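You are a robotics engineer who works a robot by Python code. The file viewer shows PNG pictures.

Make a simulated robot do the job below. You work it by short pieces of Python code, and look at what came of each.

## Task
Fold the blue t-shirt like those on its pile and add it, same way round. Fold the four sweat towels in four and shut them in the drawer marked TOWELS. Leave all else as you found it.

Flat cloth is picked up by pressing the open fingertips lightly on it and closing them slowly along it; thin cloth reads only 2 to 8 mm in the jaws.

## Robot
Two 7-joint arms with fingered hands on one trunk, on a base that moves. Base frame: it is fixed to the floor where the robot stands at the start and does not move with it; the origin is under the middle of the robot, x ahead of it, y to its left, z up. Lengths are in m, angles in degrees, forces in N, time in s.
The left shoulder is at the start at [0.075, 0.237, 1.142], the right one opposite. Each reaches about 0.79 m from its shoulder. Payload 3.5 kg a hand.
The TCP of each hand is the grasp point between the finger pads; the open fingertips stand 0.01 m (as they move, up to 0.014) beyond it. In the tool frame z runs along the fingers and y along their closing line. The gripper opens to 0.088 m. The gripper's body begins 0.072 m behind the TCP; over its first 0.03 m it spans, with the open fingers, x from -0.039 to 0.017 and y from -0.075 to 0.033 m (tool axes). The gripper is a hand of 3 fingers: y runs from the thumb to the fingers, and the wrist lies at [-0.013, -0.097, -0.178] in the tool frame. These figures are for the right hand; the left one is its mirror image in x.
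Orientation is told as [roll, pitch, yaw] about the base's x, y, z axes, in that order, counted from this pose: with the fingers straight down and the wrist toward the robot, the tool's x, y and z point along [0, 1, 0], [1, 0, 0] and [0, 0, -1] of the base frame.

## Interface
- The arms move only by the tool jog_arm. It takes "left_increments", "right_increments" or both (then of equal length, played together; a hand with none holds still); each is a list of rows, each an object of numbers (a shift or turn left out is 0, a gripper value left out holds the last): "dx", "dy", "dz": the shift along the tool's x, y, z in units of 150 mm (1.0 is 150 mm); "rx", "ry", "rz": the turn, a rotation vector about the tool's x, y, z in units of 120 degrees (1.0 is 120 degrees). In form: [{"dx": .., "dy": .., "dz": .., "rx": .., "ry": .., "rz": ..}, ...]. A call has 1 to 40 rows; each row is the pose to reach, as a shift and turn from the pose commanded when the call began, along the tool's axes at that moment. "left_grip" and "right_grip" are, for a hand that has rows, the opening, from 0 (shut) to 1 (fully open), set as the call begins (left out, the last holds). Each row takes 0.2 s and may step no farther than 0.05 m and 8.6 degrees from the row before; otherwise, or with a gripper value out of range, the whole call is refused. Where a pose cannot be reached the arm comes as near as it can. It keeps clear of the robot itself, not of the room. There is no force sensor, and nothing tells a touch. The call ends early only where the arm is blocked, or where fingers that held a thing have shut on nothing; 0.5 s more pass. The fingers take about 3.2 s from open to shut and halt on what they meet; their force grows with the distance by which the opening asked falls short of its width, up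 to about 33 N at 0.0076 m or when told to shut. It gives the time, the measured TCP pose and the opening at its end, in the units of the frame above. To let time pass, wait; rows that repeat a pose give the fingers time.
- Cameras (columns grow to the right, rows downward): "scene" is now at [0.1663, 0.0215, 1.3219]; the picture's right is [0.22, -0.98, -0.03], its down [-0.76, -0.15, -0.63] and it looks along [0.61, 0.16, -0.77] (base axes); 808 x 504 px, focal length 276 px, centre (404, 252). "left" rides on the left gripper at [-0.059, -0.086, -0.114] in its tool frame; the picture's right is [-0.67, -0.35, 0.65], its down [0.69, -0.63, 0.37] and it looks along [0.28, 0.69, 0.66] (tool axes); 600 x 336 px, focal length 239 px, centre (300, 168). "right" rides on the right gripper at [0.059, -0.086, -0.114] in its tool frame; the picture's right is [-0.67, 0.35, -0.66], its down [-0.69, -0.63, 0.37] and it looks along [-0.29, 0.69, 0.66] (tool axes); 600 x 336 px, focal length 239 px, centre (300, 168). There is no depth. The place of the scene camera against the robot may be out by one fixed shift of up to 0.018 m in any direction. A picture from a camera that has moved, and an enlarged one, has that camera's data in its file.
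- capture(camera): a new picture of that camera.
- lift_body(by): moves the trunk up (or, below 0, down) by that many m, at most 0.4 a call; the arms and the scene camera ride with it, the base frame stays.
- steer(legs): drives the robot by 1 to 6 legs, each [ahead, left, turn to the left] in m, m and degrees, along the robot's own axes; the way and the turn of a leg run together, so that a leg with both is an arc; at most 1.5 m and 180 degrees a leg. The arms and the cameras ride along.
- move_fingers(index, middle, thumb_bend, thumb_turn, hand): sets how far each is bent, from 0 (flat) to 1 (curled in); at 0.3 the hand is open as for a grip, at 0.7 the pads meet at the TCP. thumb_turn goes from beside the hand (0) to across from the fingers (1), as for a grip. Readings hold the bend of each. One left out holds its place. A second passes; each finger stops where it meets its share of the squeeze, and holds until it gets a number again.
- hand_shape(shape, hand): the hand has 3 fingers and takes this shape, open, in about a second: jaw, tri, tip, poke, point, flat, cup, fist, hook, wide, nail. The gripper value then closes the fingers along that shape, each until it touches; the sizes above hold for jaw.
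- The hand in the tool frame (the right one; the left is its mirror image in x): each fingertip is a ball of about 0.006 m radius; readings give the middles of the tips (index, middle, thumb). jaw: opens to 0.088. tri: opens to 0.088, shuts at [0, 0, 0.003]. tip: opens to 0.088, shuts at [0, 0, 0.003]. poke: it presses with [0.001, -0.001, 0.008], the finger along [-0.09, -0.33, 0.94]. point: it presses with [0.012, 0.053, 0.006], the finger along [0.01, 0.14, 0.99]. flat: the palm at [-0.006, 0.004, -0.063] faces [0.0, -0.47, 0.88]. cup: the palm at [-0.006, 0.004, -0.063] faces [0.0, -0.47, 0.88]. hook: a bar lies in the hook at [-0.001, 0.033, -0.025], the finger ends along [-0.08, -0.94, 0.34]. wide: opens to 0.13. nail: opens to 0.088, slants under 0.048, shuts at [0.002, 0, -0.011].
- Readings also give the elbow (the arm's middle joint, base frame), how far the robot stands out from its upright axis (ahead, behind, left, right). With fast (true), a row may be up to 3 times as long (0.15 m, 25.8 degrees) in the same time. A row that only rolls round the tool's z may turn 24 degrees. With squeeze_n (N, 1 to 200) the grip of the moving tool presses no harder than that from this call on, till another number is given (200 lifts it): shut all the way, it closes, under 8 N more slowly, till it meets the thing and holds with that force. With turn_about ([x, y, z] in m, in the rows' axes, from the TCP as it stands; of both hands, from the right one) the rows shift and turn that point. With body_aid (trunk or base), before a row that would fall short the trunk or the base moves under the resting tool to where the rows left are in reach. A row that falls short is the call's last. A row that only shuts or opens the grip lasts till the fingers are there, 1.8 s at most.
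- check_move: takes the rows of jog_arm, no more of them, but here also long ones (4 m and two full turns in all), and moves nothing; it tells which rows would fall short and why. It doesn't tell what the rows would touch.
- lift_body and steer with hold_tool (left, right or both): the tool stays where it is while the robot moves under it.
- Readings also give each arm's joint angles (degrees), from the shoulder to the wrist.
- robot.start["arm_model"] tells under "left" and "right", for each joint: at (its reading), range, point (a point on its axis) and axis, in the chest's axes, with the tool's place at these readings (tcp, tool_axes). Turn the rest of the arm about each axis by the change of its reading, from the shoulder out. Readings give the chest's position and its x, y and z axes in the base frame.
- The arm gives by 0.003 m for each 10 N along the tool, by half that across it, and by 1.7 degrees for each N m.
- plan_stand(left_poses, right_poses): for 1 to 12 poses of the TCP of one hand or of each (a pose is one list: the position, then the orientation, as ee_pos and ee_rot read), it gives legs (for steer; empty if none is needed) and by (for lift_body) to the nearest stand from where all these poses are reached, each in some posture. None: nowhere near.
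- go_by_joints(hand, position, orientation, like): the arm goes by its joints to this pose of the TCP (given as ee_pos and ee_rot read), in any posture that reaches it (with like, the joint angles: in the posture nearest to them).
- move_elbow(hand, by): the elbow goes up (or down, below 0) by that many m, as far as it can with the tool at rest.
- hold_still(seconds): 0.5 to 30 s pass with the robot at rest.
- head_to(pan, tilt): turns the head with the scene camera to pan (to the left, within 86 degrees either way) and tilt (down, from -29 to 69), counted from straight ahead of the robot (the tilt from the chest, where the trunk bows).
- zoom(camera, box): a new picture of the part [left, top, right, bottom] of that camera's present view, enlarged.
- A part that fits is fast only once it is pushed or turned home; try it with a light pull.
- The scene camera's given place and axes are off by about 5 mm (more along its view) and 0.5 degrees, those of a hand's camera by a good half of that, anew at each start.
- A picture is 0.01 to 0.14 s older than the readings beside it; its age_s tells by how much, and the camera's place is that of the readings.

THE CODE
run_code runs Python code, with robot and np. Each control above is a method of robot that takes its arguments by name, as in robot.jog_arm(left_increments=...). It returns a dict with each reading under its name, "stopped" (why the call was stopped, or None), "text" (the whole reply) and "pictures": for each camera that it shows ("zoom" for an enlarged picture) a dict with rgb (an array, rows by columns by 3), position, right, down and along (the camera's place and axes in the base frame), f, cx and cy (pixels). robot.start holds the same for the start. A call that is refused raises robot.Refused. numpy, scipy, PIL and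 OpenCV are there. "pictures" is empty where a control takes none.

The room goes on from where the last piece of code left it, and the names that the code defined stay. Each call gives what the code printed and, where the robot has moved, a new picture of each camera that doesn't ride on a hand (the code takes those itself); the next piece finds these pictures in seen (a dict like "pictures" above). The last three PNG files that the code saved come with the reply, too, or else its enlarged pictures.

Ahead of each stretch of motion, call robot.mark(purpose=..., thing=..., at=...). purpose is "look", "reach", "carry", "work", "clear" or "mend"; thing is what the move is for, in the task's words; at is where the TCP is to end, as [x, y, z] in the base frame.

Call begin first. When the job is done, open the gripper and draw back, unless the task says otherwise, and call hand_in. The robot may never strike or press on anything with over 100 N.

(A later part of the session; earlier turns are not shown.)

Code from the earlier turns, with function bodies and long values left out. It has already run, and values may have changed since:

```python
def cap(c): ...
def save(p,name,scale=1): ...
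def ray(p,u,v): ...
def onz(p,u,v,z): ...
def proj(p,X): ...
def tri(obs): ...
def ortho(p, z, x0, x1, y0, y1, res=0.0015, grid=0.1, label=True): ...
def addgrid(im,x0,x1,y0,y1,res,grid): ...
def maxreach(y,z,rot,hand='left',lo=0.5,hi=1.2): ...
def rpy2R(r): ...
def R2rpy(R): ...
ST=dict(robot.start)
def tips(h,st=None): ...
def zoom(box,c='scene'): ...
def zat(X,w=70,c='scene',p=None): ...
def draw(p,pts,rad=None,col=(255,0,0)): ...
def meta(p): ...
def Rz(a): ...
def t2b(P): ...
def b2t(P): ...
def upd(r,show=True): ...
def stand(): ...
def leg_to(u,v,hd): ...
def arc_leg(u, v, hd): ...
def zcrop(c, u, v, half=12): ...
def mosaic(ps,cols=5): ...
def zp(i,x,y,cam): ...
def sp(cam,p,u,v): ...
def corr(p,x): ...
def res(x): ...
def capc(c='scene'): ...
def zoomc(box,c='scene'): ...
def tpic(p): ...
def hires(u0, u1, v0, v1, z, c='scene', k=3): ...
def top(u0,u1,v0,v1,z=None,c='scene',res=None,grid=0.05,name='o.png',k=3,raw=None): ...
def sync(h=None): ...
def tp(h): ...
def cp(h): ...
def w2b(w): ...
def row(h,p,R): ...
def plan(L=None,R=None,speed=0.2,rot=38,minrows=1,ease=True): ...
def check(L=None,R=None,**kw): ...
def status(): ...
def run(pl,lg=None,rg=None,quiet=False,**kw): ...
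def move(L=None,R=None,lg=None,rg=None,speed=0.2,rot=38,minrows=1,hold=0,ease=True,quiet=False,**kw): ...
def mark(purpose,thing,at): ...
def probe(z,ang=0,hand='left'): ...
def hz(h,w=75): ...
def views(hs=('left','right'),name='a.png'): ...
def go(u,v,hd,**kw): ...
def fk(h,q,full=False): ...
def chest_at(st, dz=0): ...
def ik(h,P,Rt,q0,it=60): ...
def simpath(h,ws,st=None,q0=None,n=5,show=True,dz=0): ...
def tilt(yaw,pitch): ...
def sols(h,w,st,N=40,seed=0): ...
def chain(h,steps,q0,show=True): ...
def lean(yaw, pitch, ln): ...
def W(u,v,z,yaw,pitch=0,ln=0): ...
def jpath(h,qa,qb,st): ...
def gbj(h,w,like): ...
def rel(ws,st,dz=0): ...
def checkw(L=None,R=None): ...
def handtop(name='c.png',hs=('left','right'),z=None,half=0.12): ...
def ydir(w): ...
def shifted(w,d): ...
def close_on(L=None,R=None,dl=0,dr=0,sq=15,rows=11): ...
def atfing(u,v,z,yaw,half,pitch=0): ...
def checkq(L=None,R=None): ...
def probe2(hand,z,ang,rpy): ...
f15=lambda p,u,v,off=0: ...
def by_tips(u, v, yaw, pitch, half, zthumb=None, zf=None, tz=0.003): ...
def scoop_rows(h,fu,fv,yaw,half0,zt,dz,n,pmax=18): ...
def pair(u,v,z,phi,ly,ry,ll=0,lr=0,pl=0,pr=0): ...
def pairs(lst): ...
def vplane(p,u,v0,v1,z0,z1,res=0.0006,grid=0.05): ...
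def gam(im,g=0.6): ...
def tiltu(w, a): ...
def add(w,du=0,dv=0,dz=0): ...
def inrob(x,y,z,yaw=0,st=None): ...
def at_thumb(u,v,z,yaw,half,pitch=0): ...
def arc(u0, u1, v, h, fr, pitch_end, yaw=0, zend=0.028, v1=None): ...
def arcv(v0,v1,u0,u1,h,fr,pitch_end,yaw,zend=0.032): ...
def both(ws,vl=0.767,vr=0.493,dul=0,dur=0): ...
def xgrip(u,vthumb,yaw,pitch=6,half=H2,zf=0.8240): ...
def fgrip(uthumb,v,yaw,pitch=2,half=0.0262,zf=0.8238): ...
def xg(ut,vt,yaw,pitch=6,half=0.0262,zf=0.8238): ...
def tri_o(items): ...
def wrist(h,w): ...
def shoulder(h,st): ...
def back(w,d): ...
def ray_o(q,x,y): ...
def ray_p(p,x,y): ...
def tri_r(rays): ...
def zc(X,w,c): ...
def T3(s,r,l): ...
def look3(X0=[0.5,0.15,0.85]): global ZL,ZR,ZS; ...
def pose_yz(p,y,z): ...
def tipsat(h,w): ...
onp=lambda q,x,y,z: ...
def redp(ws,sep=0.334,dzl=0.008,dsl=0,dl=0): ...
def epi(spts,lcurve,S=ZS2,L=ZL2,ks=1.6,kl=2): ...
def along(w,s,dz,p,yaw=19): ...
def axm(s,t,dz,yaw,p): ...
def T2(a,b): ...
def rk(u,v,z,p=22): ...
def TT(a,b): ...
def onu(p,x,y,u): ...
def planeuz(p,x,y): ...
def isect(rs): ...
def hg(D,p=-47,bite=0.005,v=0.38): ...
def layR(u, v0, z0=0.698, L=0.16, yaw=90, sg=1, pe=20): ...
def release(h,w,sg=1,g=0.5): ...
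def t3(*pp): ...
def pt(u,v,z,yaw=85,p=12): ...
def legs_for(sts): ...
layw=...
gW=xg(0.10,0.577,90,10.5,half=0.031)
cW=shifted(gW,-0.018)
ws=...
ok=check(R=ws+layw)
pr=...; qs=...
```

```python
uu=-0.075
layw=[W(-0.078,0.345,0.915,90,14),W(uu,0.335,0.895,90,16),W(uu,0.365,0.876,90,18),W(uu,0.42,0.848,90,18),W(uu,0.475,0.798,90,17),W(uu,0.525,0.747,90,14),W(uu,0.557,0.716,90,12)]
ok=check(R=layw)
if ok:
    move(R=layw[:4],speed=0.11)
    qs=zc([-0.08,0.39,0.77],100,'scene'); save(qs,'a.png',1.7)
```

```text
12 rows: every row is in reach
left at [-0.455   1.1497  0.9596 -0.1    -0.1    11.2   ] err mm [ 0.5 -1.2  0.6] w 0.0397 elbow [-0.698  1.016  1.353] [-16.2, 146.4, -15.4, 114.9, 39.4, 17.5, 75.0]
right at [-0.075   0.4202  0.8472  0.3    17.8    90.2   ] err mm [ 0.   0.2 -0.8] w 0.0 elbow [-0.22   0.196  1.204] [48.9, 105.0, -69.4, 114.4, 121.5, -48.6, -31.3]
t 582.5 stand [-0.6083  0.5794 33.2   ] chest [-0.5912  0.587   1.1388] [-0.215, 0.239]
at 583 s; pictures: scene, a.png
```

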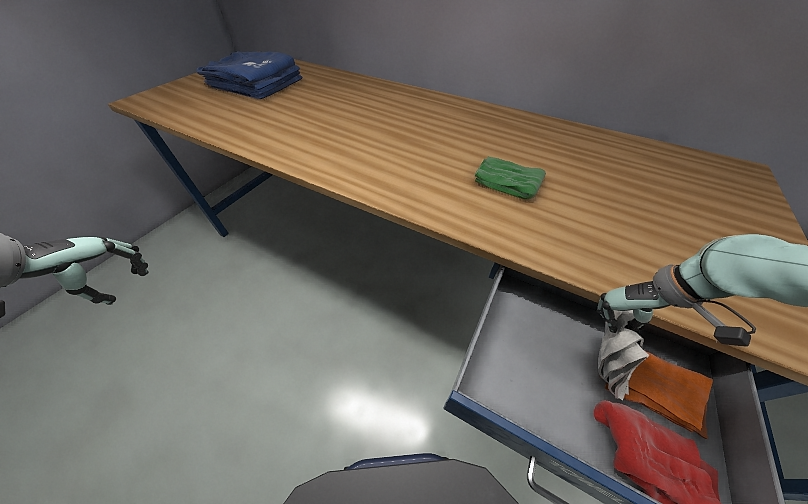

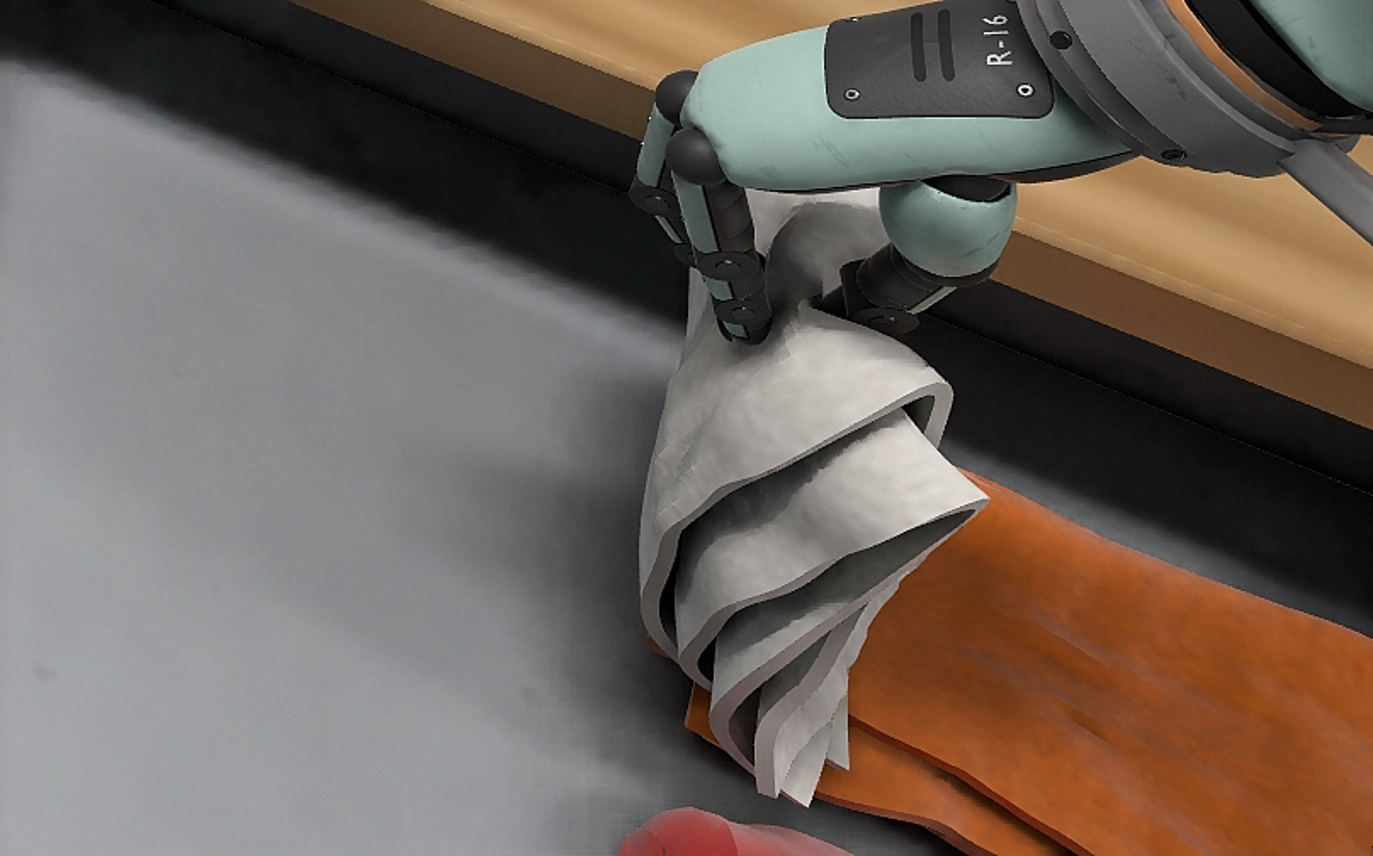

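```python
move(R=layw[4:],speed=0.1)
qs=zc([-0.08,0.47,0.72],85,'scene'); save(qs,'a.png',1.7)
save(capc('right'),'b.png',2)
print(b2t(tips('right')))
```

```text
left at [-0.4553  1.1499  0.9594 -0.2    -0.1    11.2   ] err mm [ 0.2 -0.9  0.4] w 0.0397 elbow [-0.698  1.015  1.353] [-15.8, 146.5, -15.7, 115.0, 39.4, 17.6, 75.0]
right at [-0.0753  0.5574  0.7162  0.     12.2    90.1   ] err mm [-0.3  0.4  0.2] w 0.0 elbow [-0.155  0.28   1.075] [51.0, 73.3, -75.7, 98.7, 95.3, -39.0, -14.3]
t 585.6 stand [-0.6083  0.5794 33.2   ] chest [-0.5911  0.5876  1.1379] [-0.215, 0.239]
[[-0.0811  0.559   0.7127]
 [-0.0642  0.5571  0.7118]
 [-0.0745  0.54    0.7168]]
at 586 s; pictures: scene, a.png, b.png
```

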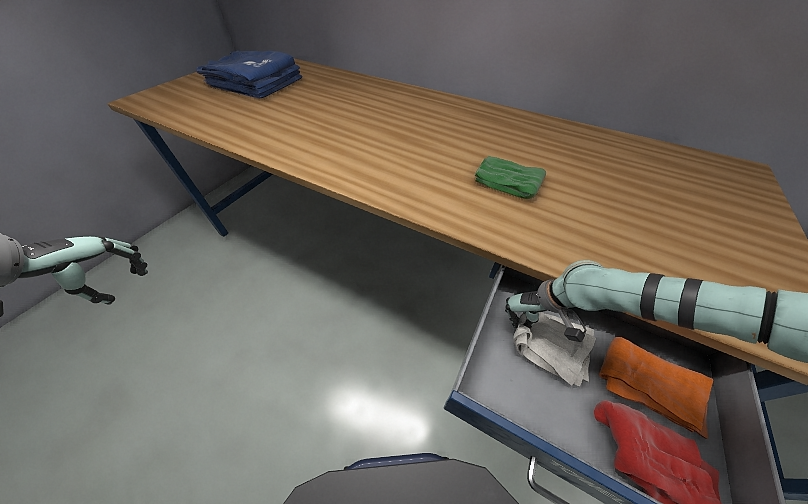

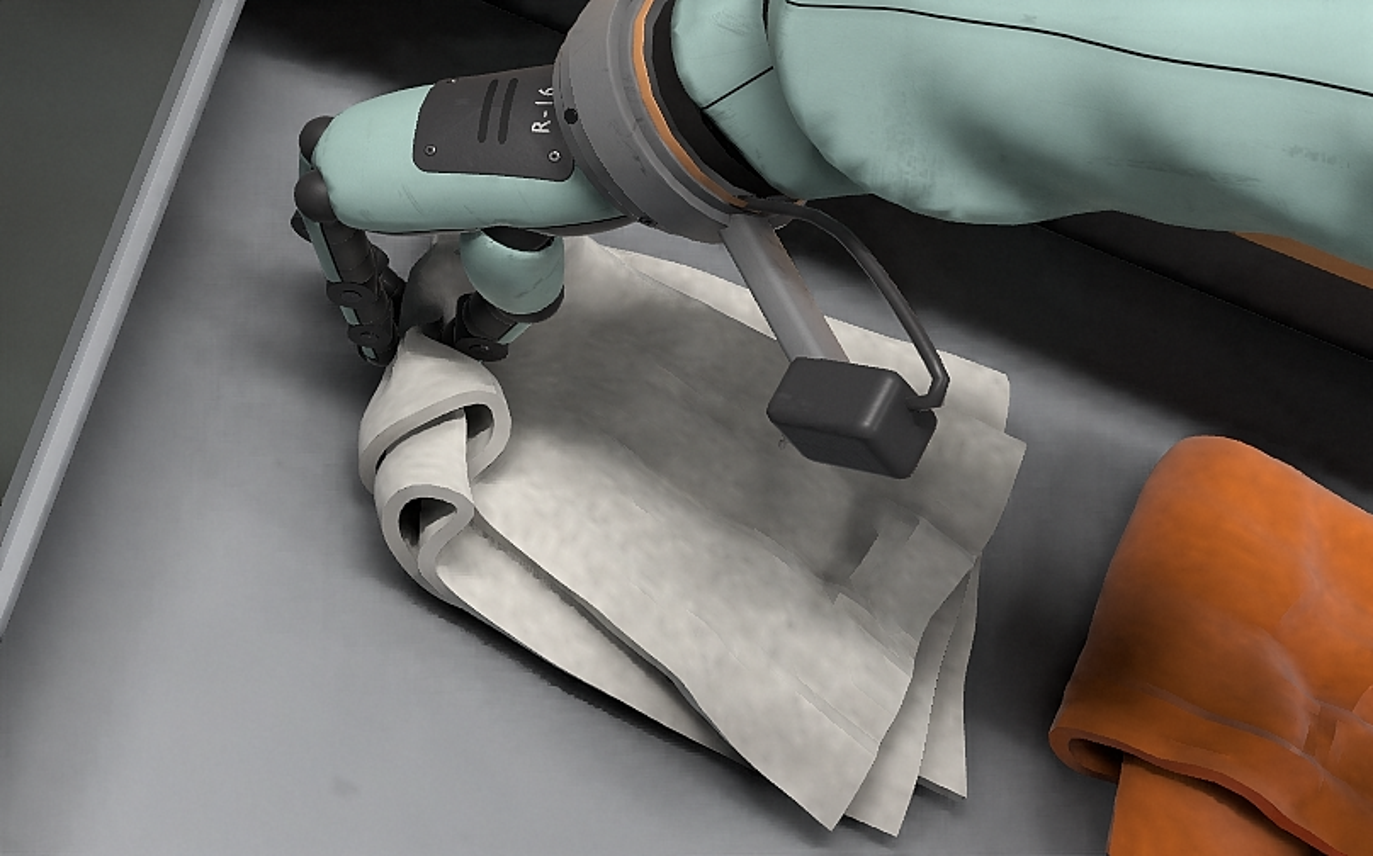

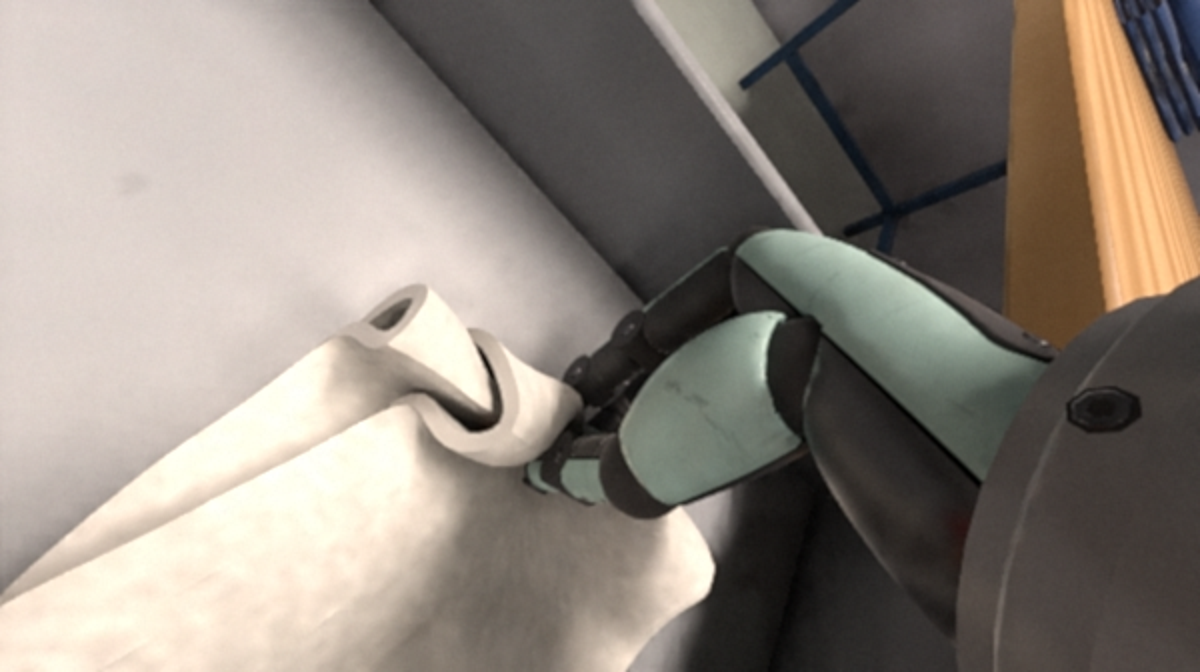

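```python
w=layw[-1]; w1=add(w,0,0.012,0.003)
mark('clear','white sweat towel',[-0.16,0.50,0.90])
move(R=[w1],rg=0.34,minrows=7,ease=False,quiet=True)
print(b2t(tips('right')))
qs=zc([-0.08,0.52,0.72],70,'scene'); save(qs,'a.png',1.7)
save(capc('right'),'b.png',2)
```

```text
[[-0.0797  0.5894  0.712 ]
 [-0.0665  0.5892  0.7114]
 [-0.0758  0.5467  0.7224]]
at 587 s; pictures: scene, a.png, b.png
```

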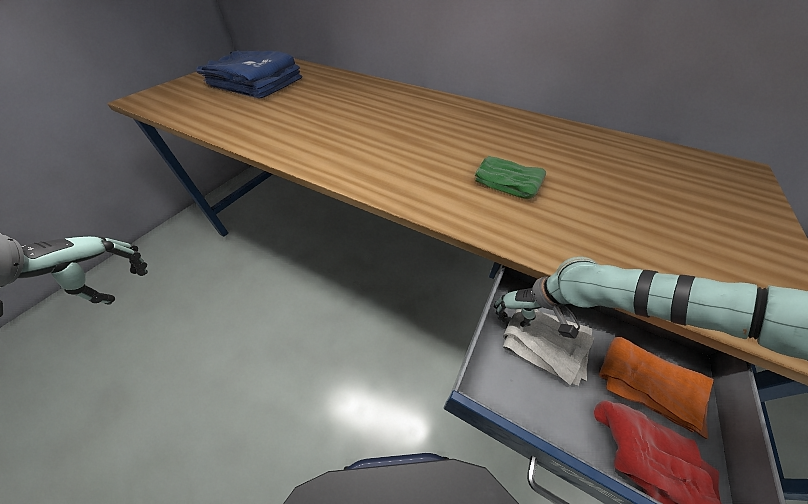

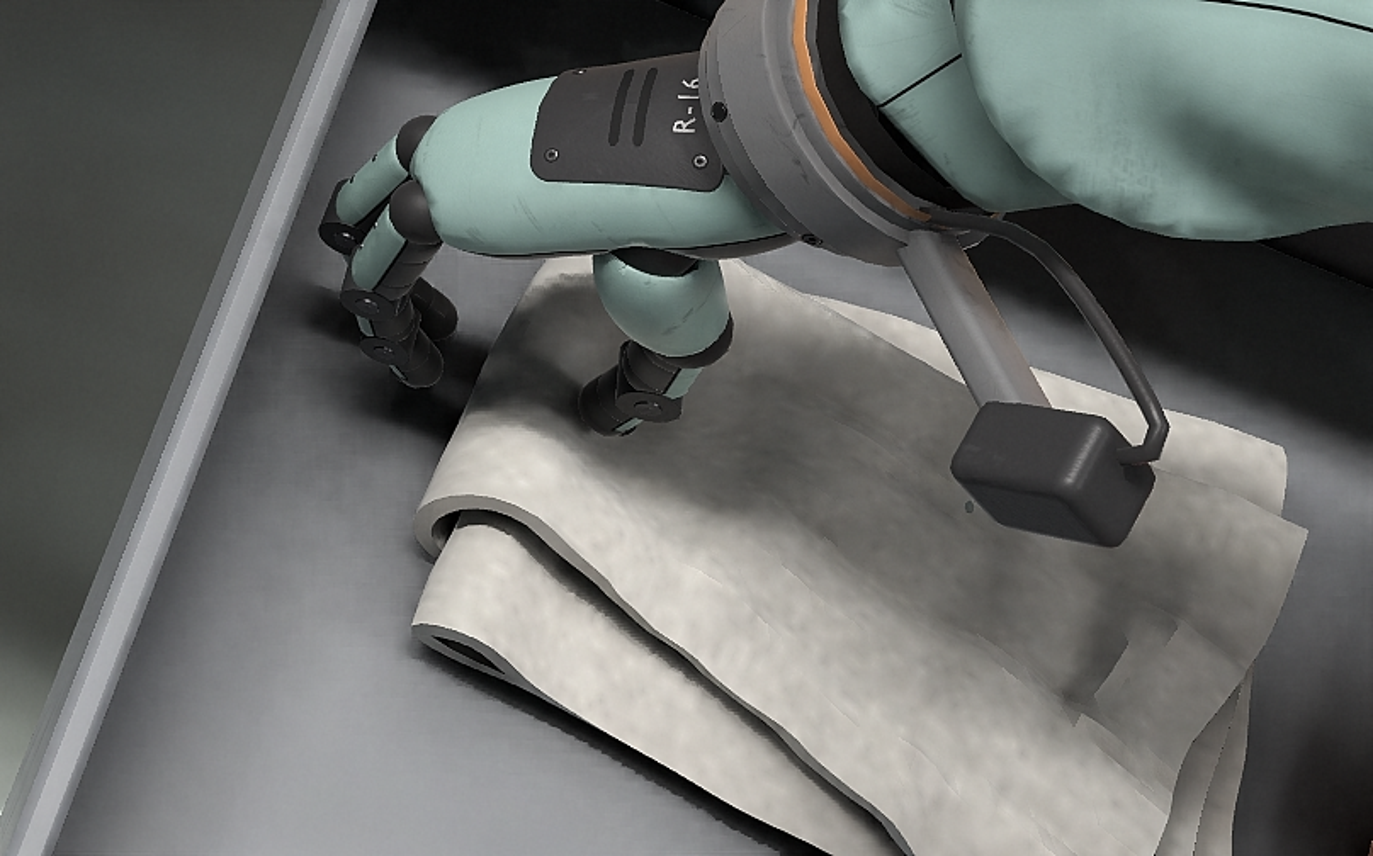

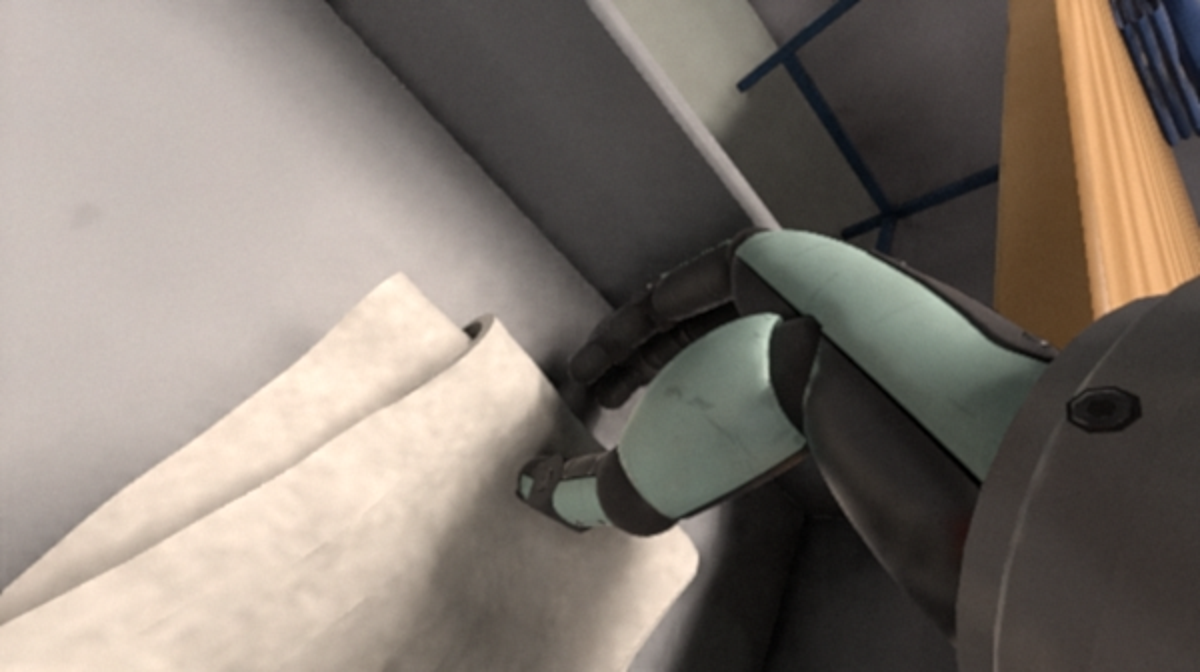

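```python
ws=[add(w1,0,-0.002,0.06),W(-0.10,0.50,0.86,75,8),W(-0.12,0.44,0.88,60,5)]
ok=check(R=ws)
if ok: move(R=ws,speed=0.2)
mark('look','red sweat towel',ws[-1])
upd(robot.head_to(pan=-40,tilt=46)); sync()
top(-0.33,0.07,0.12,0.68,z=0.712,name='o.png')
qs=zc([-0.21,0.30,0.72],55,'scene'); save(gam(qs['rgb'],0.65),'a.png',2)
save(gam(capc('right')['rgb'],0.75),'b.png',2)
```

```text
8 rows: every row is in reach
left at [-0.4548  1.1499  0.9593 -0.1     0.     11.2   ] err mm [ 0.7 -0.9  0.3] w 0.0397 elbow [-0.697  1.015  1.353] [-16.1, 146.6, -15.4, 114.8, 39.4, 17.7, 75.1]
right at [-0.12    0.44    0.8794  0.2     4.9    60.1   ] err mm [-0.   0.  -0.6] w 0.031 elbow [-0.269  0.182  1.257] [46.7, 119.4, -74.0, 134.5, 85.0, -19.1, 16.3]
t 589.4 stand [-0.6083  0.5795 33.2   ] chest [-0.5912  0.5871  1.1379] [-0.215, 0.239]
at 591 s; pictures: scene, o.png, a.png, b.png
```

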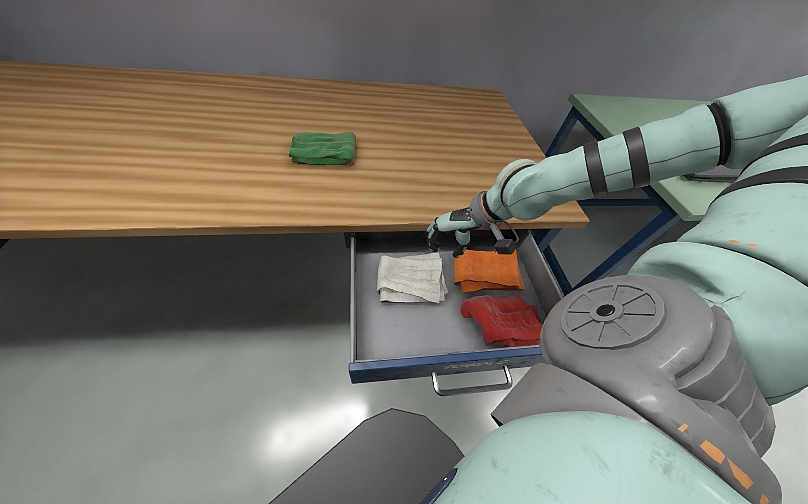

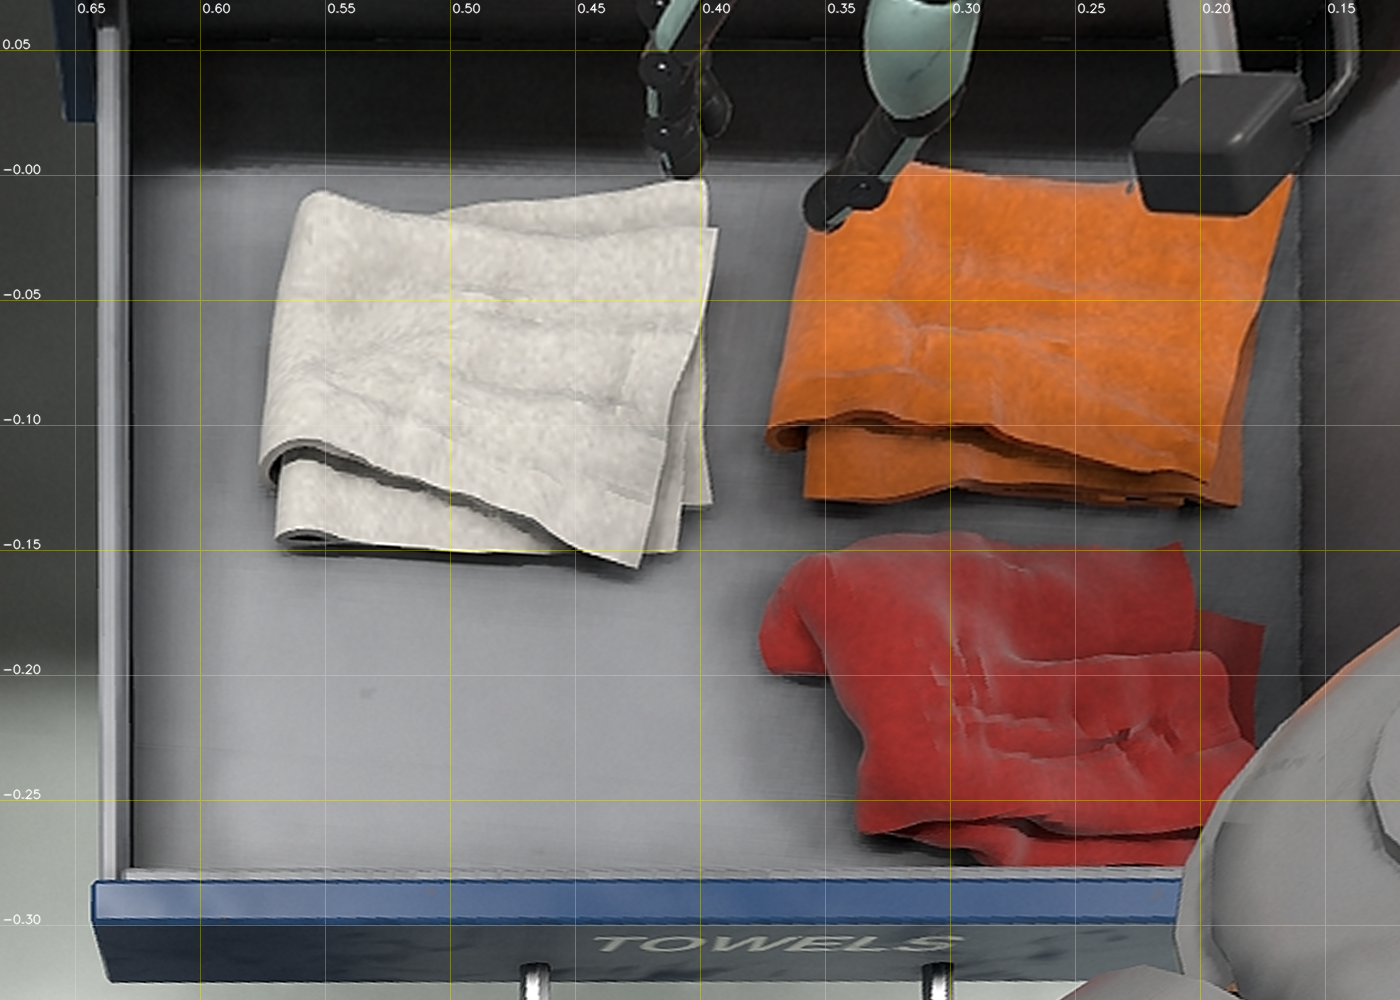

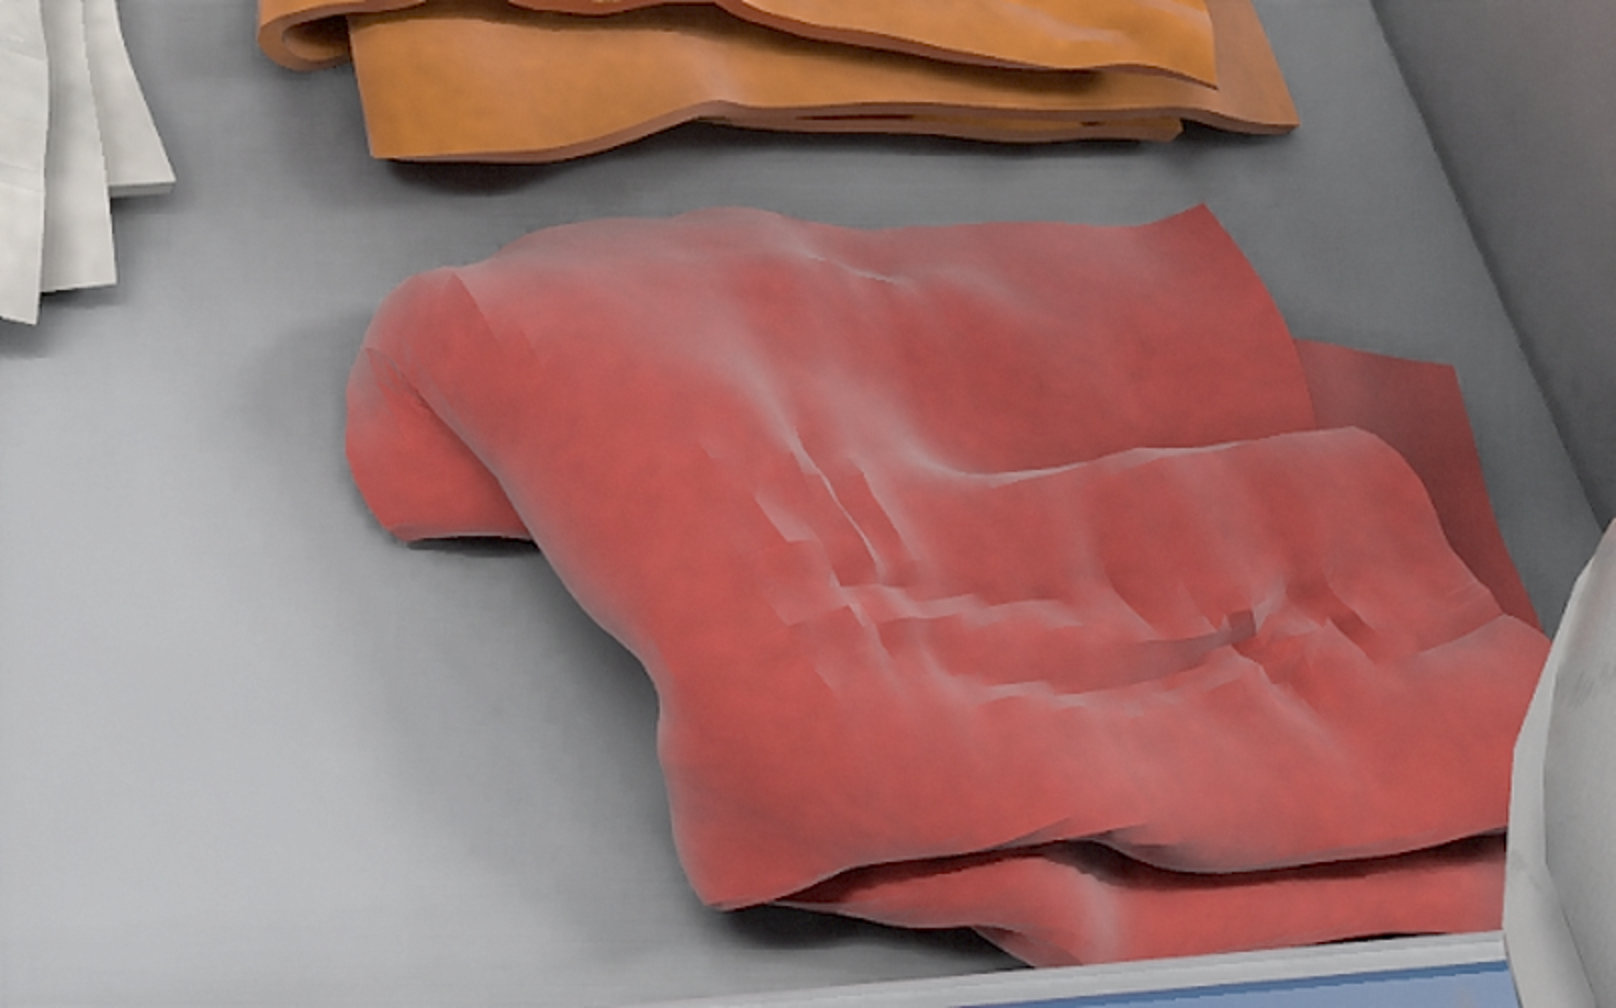

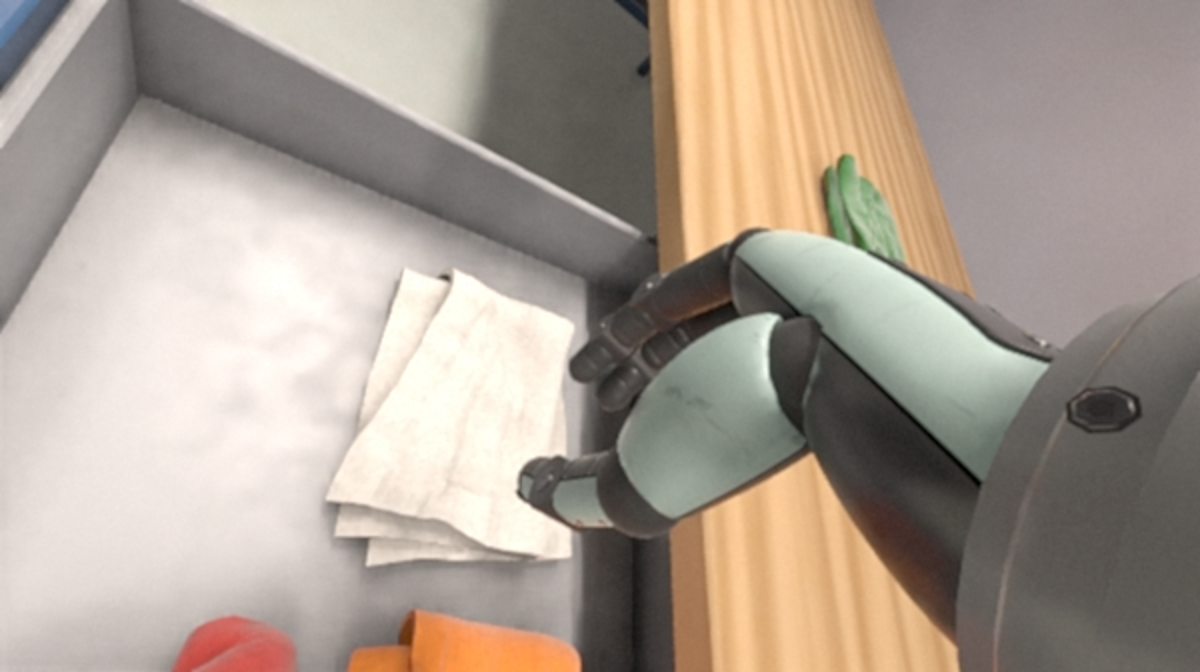

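```python
pW=[pt(-0.105,0.475,0.80,58,8),pt(-0.102,0.483,0.745,58,8),pt(-0.10,0.484,0.7135,58,8)]
dW=[pt(-0.073,0.486,0.7135,58,8)]
pR=[pt(-0.075,0.484,0.75,58,8),pt(-0.15,0.40,0.785,58,8),pt(-0.215,0.328,0.765,58,8),pt(-0.217,0.33,0.7155,58,8)]
ok=check(R=pW+dW+pR)
q,e=simpath('right',pW+dW+pR)
if ok:
    mark('carry','white sweat towel',dW[-1])
    move(R=pW,rg=0.0,speed=0.12,quiet=True,minrows=9)
    print(b2t(tips('right')))
    move(R=dW,speed=0.05,quiet=True)
    print(b2t(tips('right')))
    mark('mend','red sweat towel',pR[-1])
    move(R=pR[:3],speed=0.17)
    top(-0.33,0.07,0.12,0.68,z=0.712,name='o.png')
    save(gam(capc('right')['rgb'],0.75),'b.png',2)
```

```text
14 rows: every row is in reach
r [-0.108  0.47   0.804  0.     8.    58.   ] [ 45. 101. -75. 126.  60. -29.  44.] err 0.000 elbow [-0.21  0.2   1.18]
r [-0.105  0.478  0.749  0.     8.    58.   ] [ 40.  92. -75. 119.  49. -28.  49.] err 0.000 elbow [-0.2   0.21  1.13]
r [-0.103  0.479  0.718  0.     8.    58.   ] [ 37.  87. -74. 114.  45. -27.  50.] err 0.000 elbow [-0.19  0.22  1.11]
r [-0.076  0.481  0.718  0.     8.    58.   ] [ 43.  86. -79. 108.  53. -24.  42.] err 0.000 elbow [-0.18  0.23  1.11]
r [-0.078  0.479  0.754  0.     8.    58.   ] [ 47.  91. -80. 114.  59. -25.  40.] err 0.000 elbow [-0.19  0.22  1.14]
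r [-0.153  0.395  0.789  0.     8.    58.   ] [ 30. 111. -76. 130.  24. -14.  65.] err 0.000 elbow [-0.24  0.18  1.22]
r [-0.218  0.323  0.769  0.     8.    58.   ] [  33.  115. -101.  132.  -60.  -18.  139.] err 0.000 elbow [-0.26  0.17  1.23]
r [-0.22   0.325  0.72   0.     8.    58.   ] [  31.  105. -102.  125.  -55.  -24.  136.] err 0.000 elbow [-0.24  0.18  1.18]
[[-0.1041  0.4822  0.7144]
 [-0.0961  0.4742  0.7162]
 [-0.1025  0.4767  0.7168]]
[[-0.0769  0.4842  0.7148]
 [-0.069   0.4761  0.7166]
 [-0.0753  0.4787  0.7172]]
left at [-0.4549  1.1497  0.9594 -0.1     0.     11.2   ] err mm [ 0.2 -0.  -0.1] w 0.0397 elbow [-0.697  1.015  1.353] [-16.1, 146.7, -15.4, 114.8, 39.4, 17.7, 75.1]
right at [-0.217   0.3234  0.7684 -0.      8.     57.8   ] err mm [ 0.9  0.  -1.1] w 0.0 elbow [-0.267  0.172  1.234] [42.5, 115.9, -110.2, 131.6, -60.9, -17.4, 137.8]
t 597.4 stand [-0.6083  0.5795 33.2   ] chest [-0.5914  0.5868  1.1378] [-0.215, 0.239]
at 597 s; pictures: scene, o.png, b.png
```

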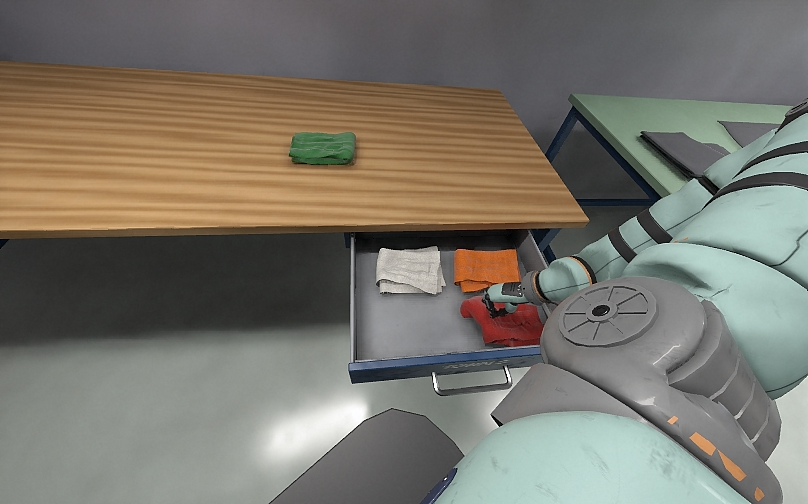

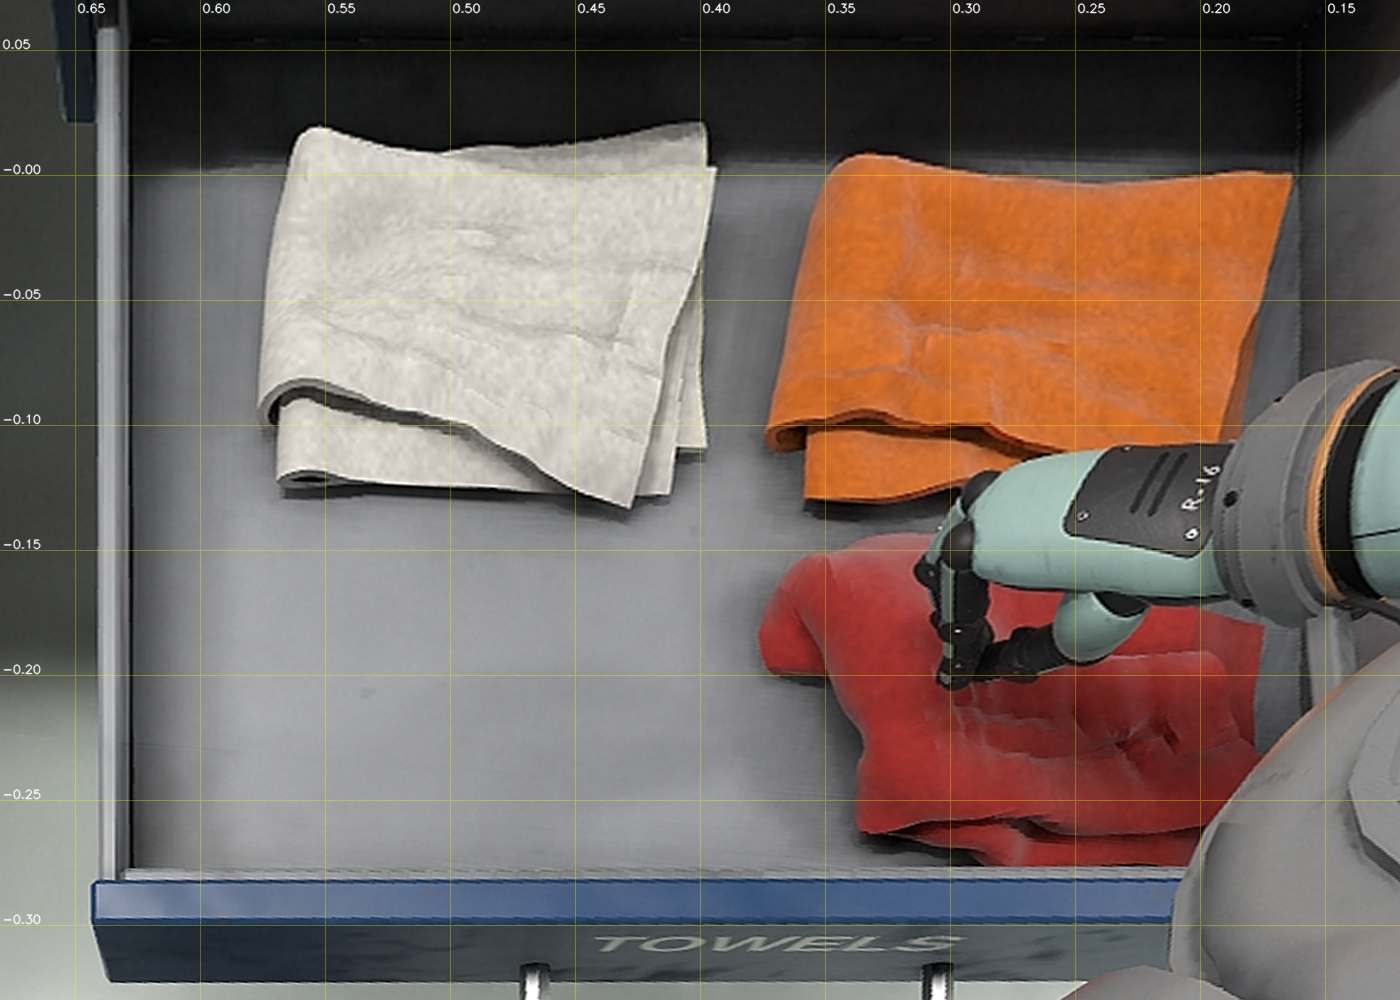

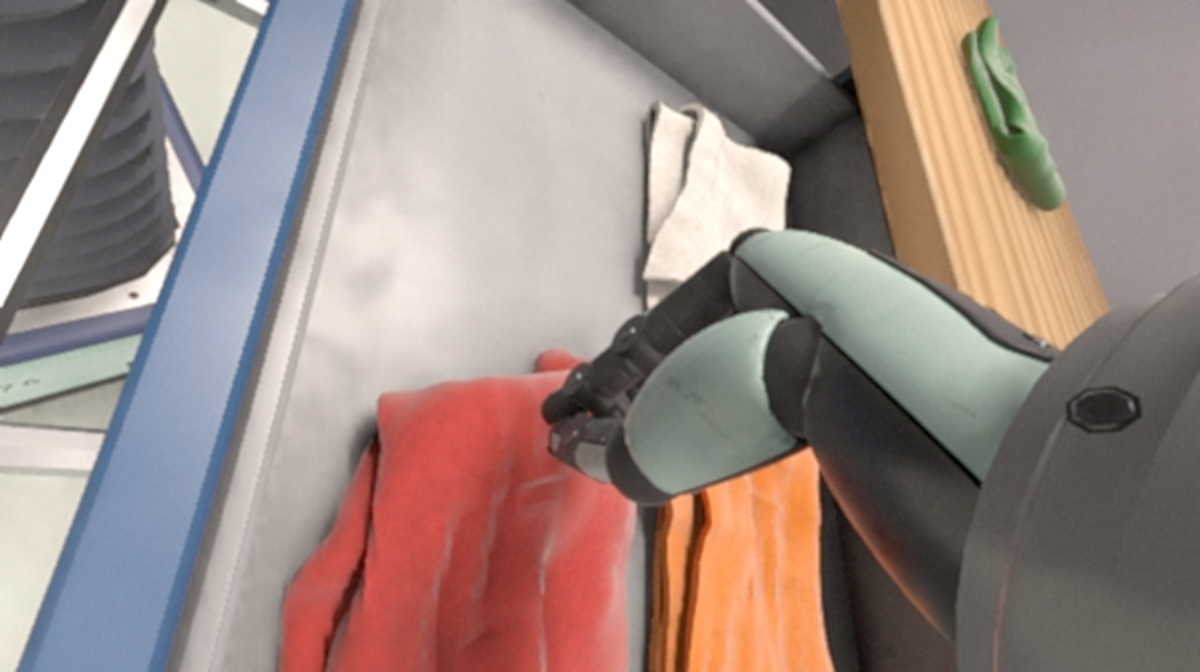

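```python
pr_=[pt(-0.22,0.318,0.735,58,8),pt(-0.22,0.328,0.7175,58,8),pt(-0.22,0.338,0.7155,58,8)]
move(R=pr_,speed=0.06,quiet=True)
print(b2t(tips('right')))
q1=zc([-0.21,0.30,0.72],55,'scene')
up=[pt(-0.22,0.34,0.76,58,8),W(-0.19,0.32,0.86,58,6)]
move(R=up,speed=0.16)
q2=zc([-0.21,0.30,0.72],55,'scene')
save(gam(np.vstack([q1['rgb'],q2['rgb']]),0.65),'a.png',1.4)
save(gam(capc('right')['rgb'],0.75),'b.png',2)
```

```text
[[-0.2256  0.3363  0.7173]
 [-0.2153  0.326   0.7184]
 [-0.2219  0.3307  0.7193]]
left at [-0.455   1.1497  0.9596 -0.1     0.     11.2   ] err mm [ 0.1 -0.1  0.1] w 0.0397 elbow [-0.697  1.016  1.353] [-16.5, 146.5, -15.1, 114.7, 39.4, 17.6, 75.1]
right at [-0.1892  0.3193  0.8594  0.      6.     57.9   ] err mm [ 0.8 -0.7 -0.6] w 0.0 elbow [-0.38   0.146  1.265] [74.8, 139.4, -121.2, 135.1, -66.4, 16.5, 125.3]
t 601.2 stand [-0.6083  0.5794 33.2   ] chest [-0.592   0.5864  1.1388] [-0.215, 0.239]
at 601 s; pictures: scene, a.png, b.png
```

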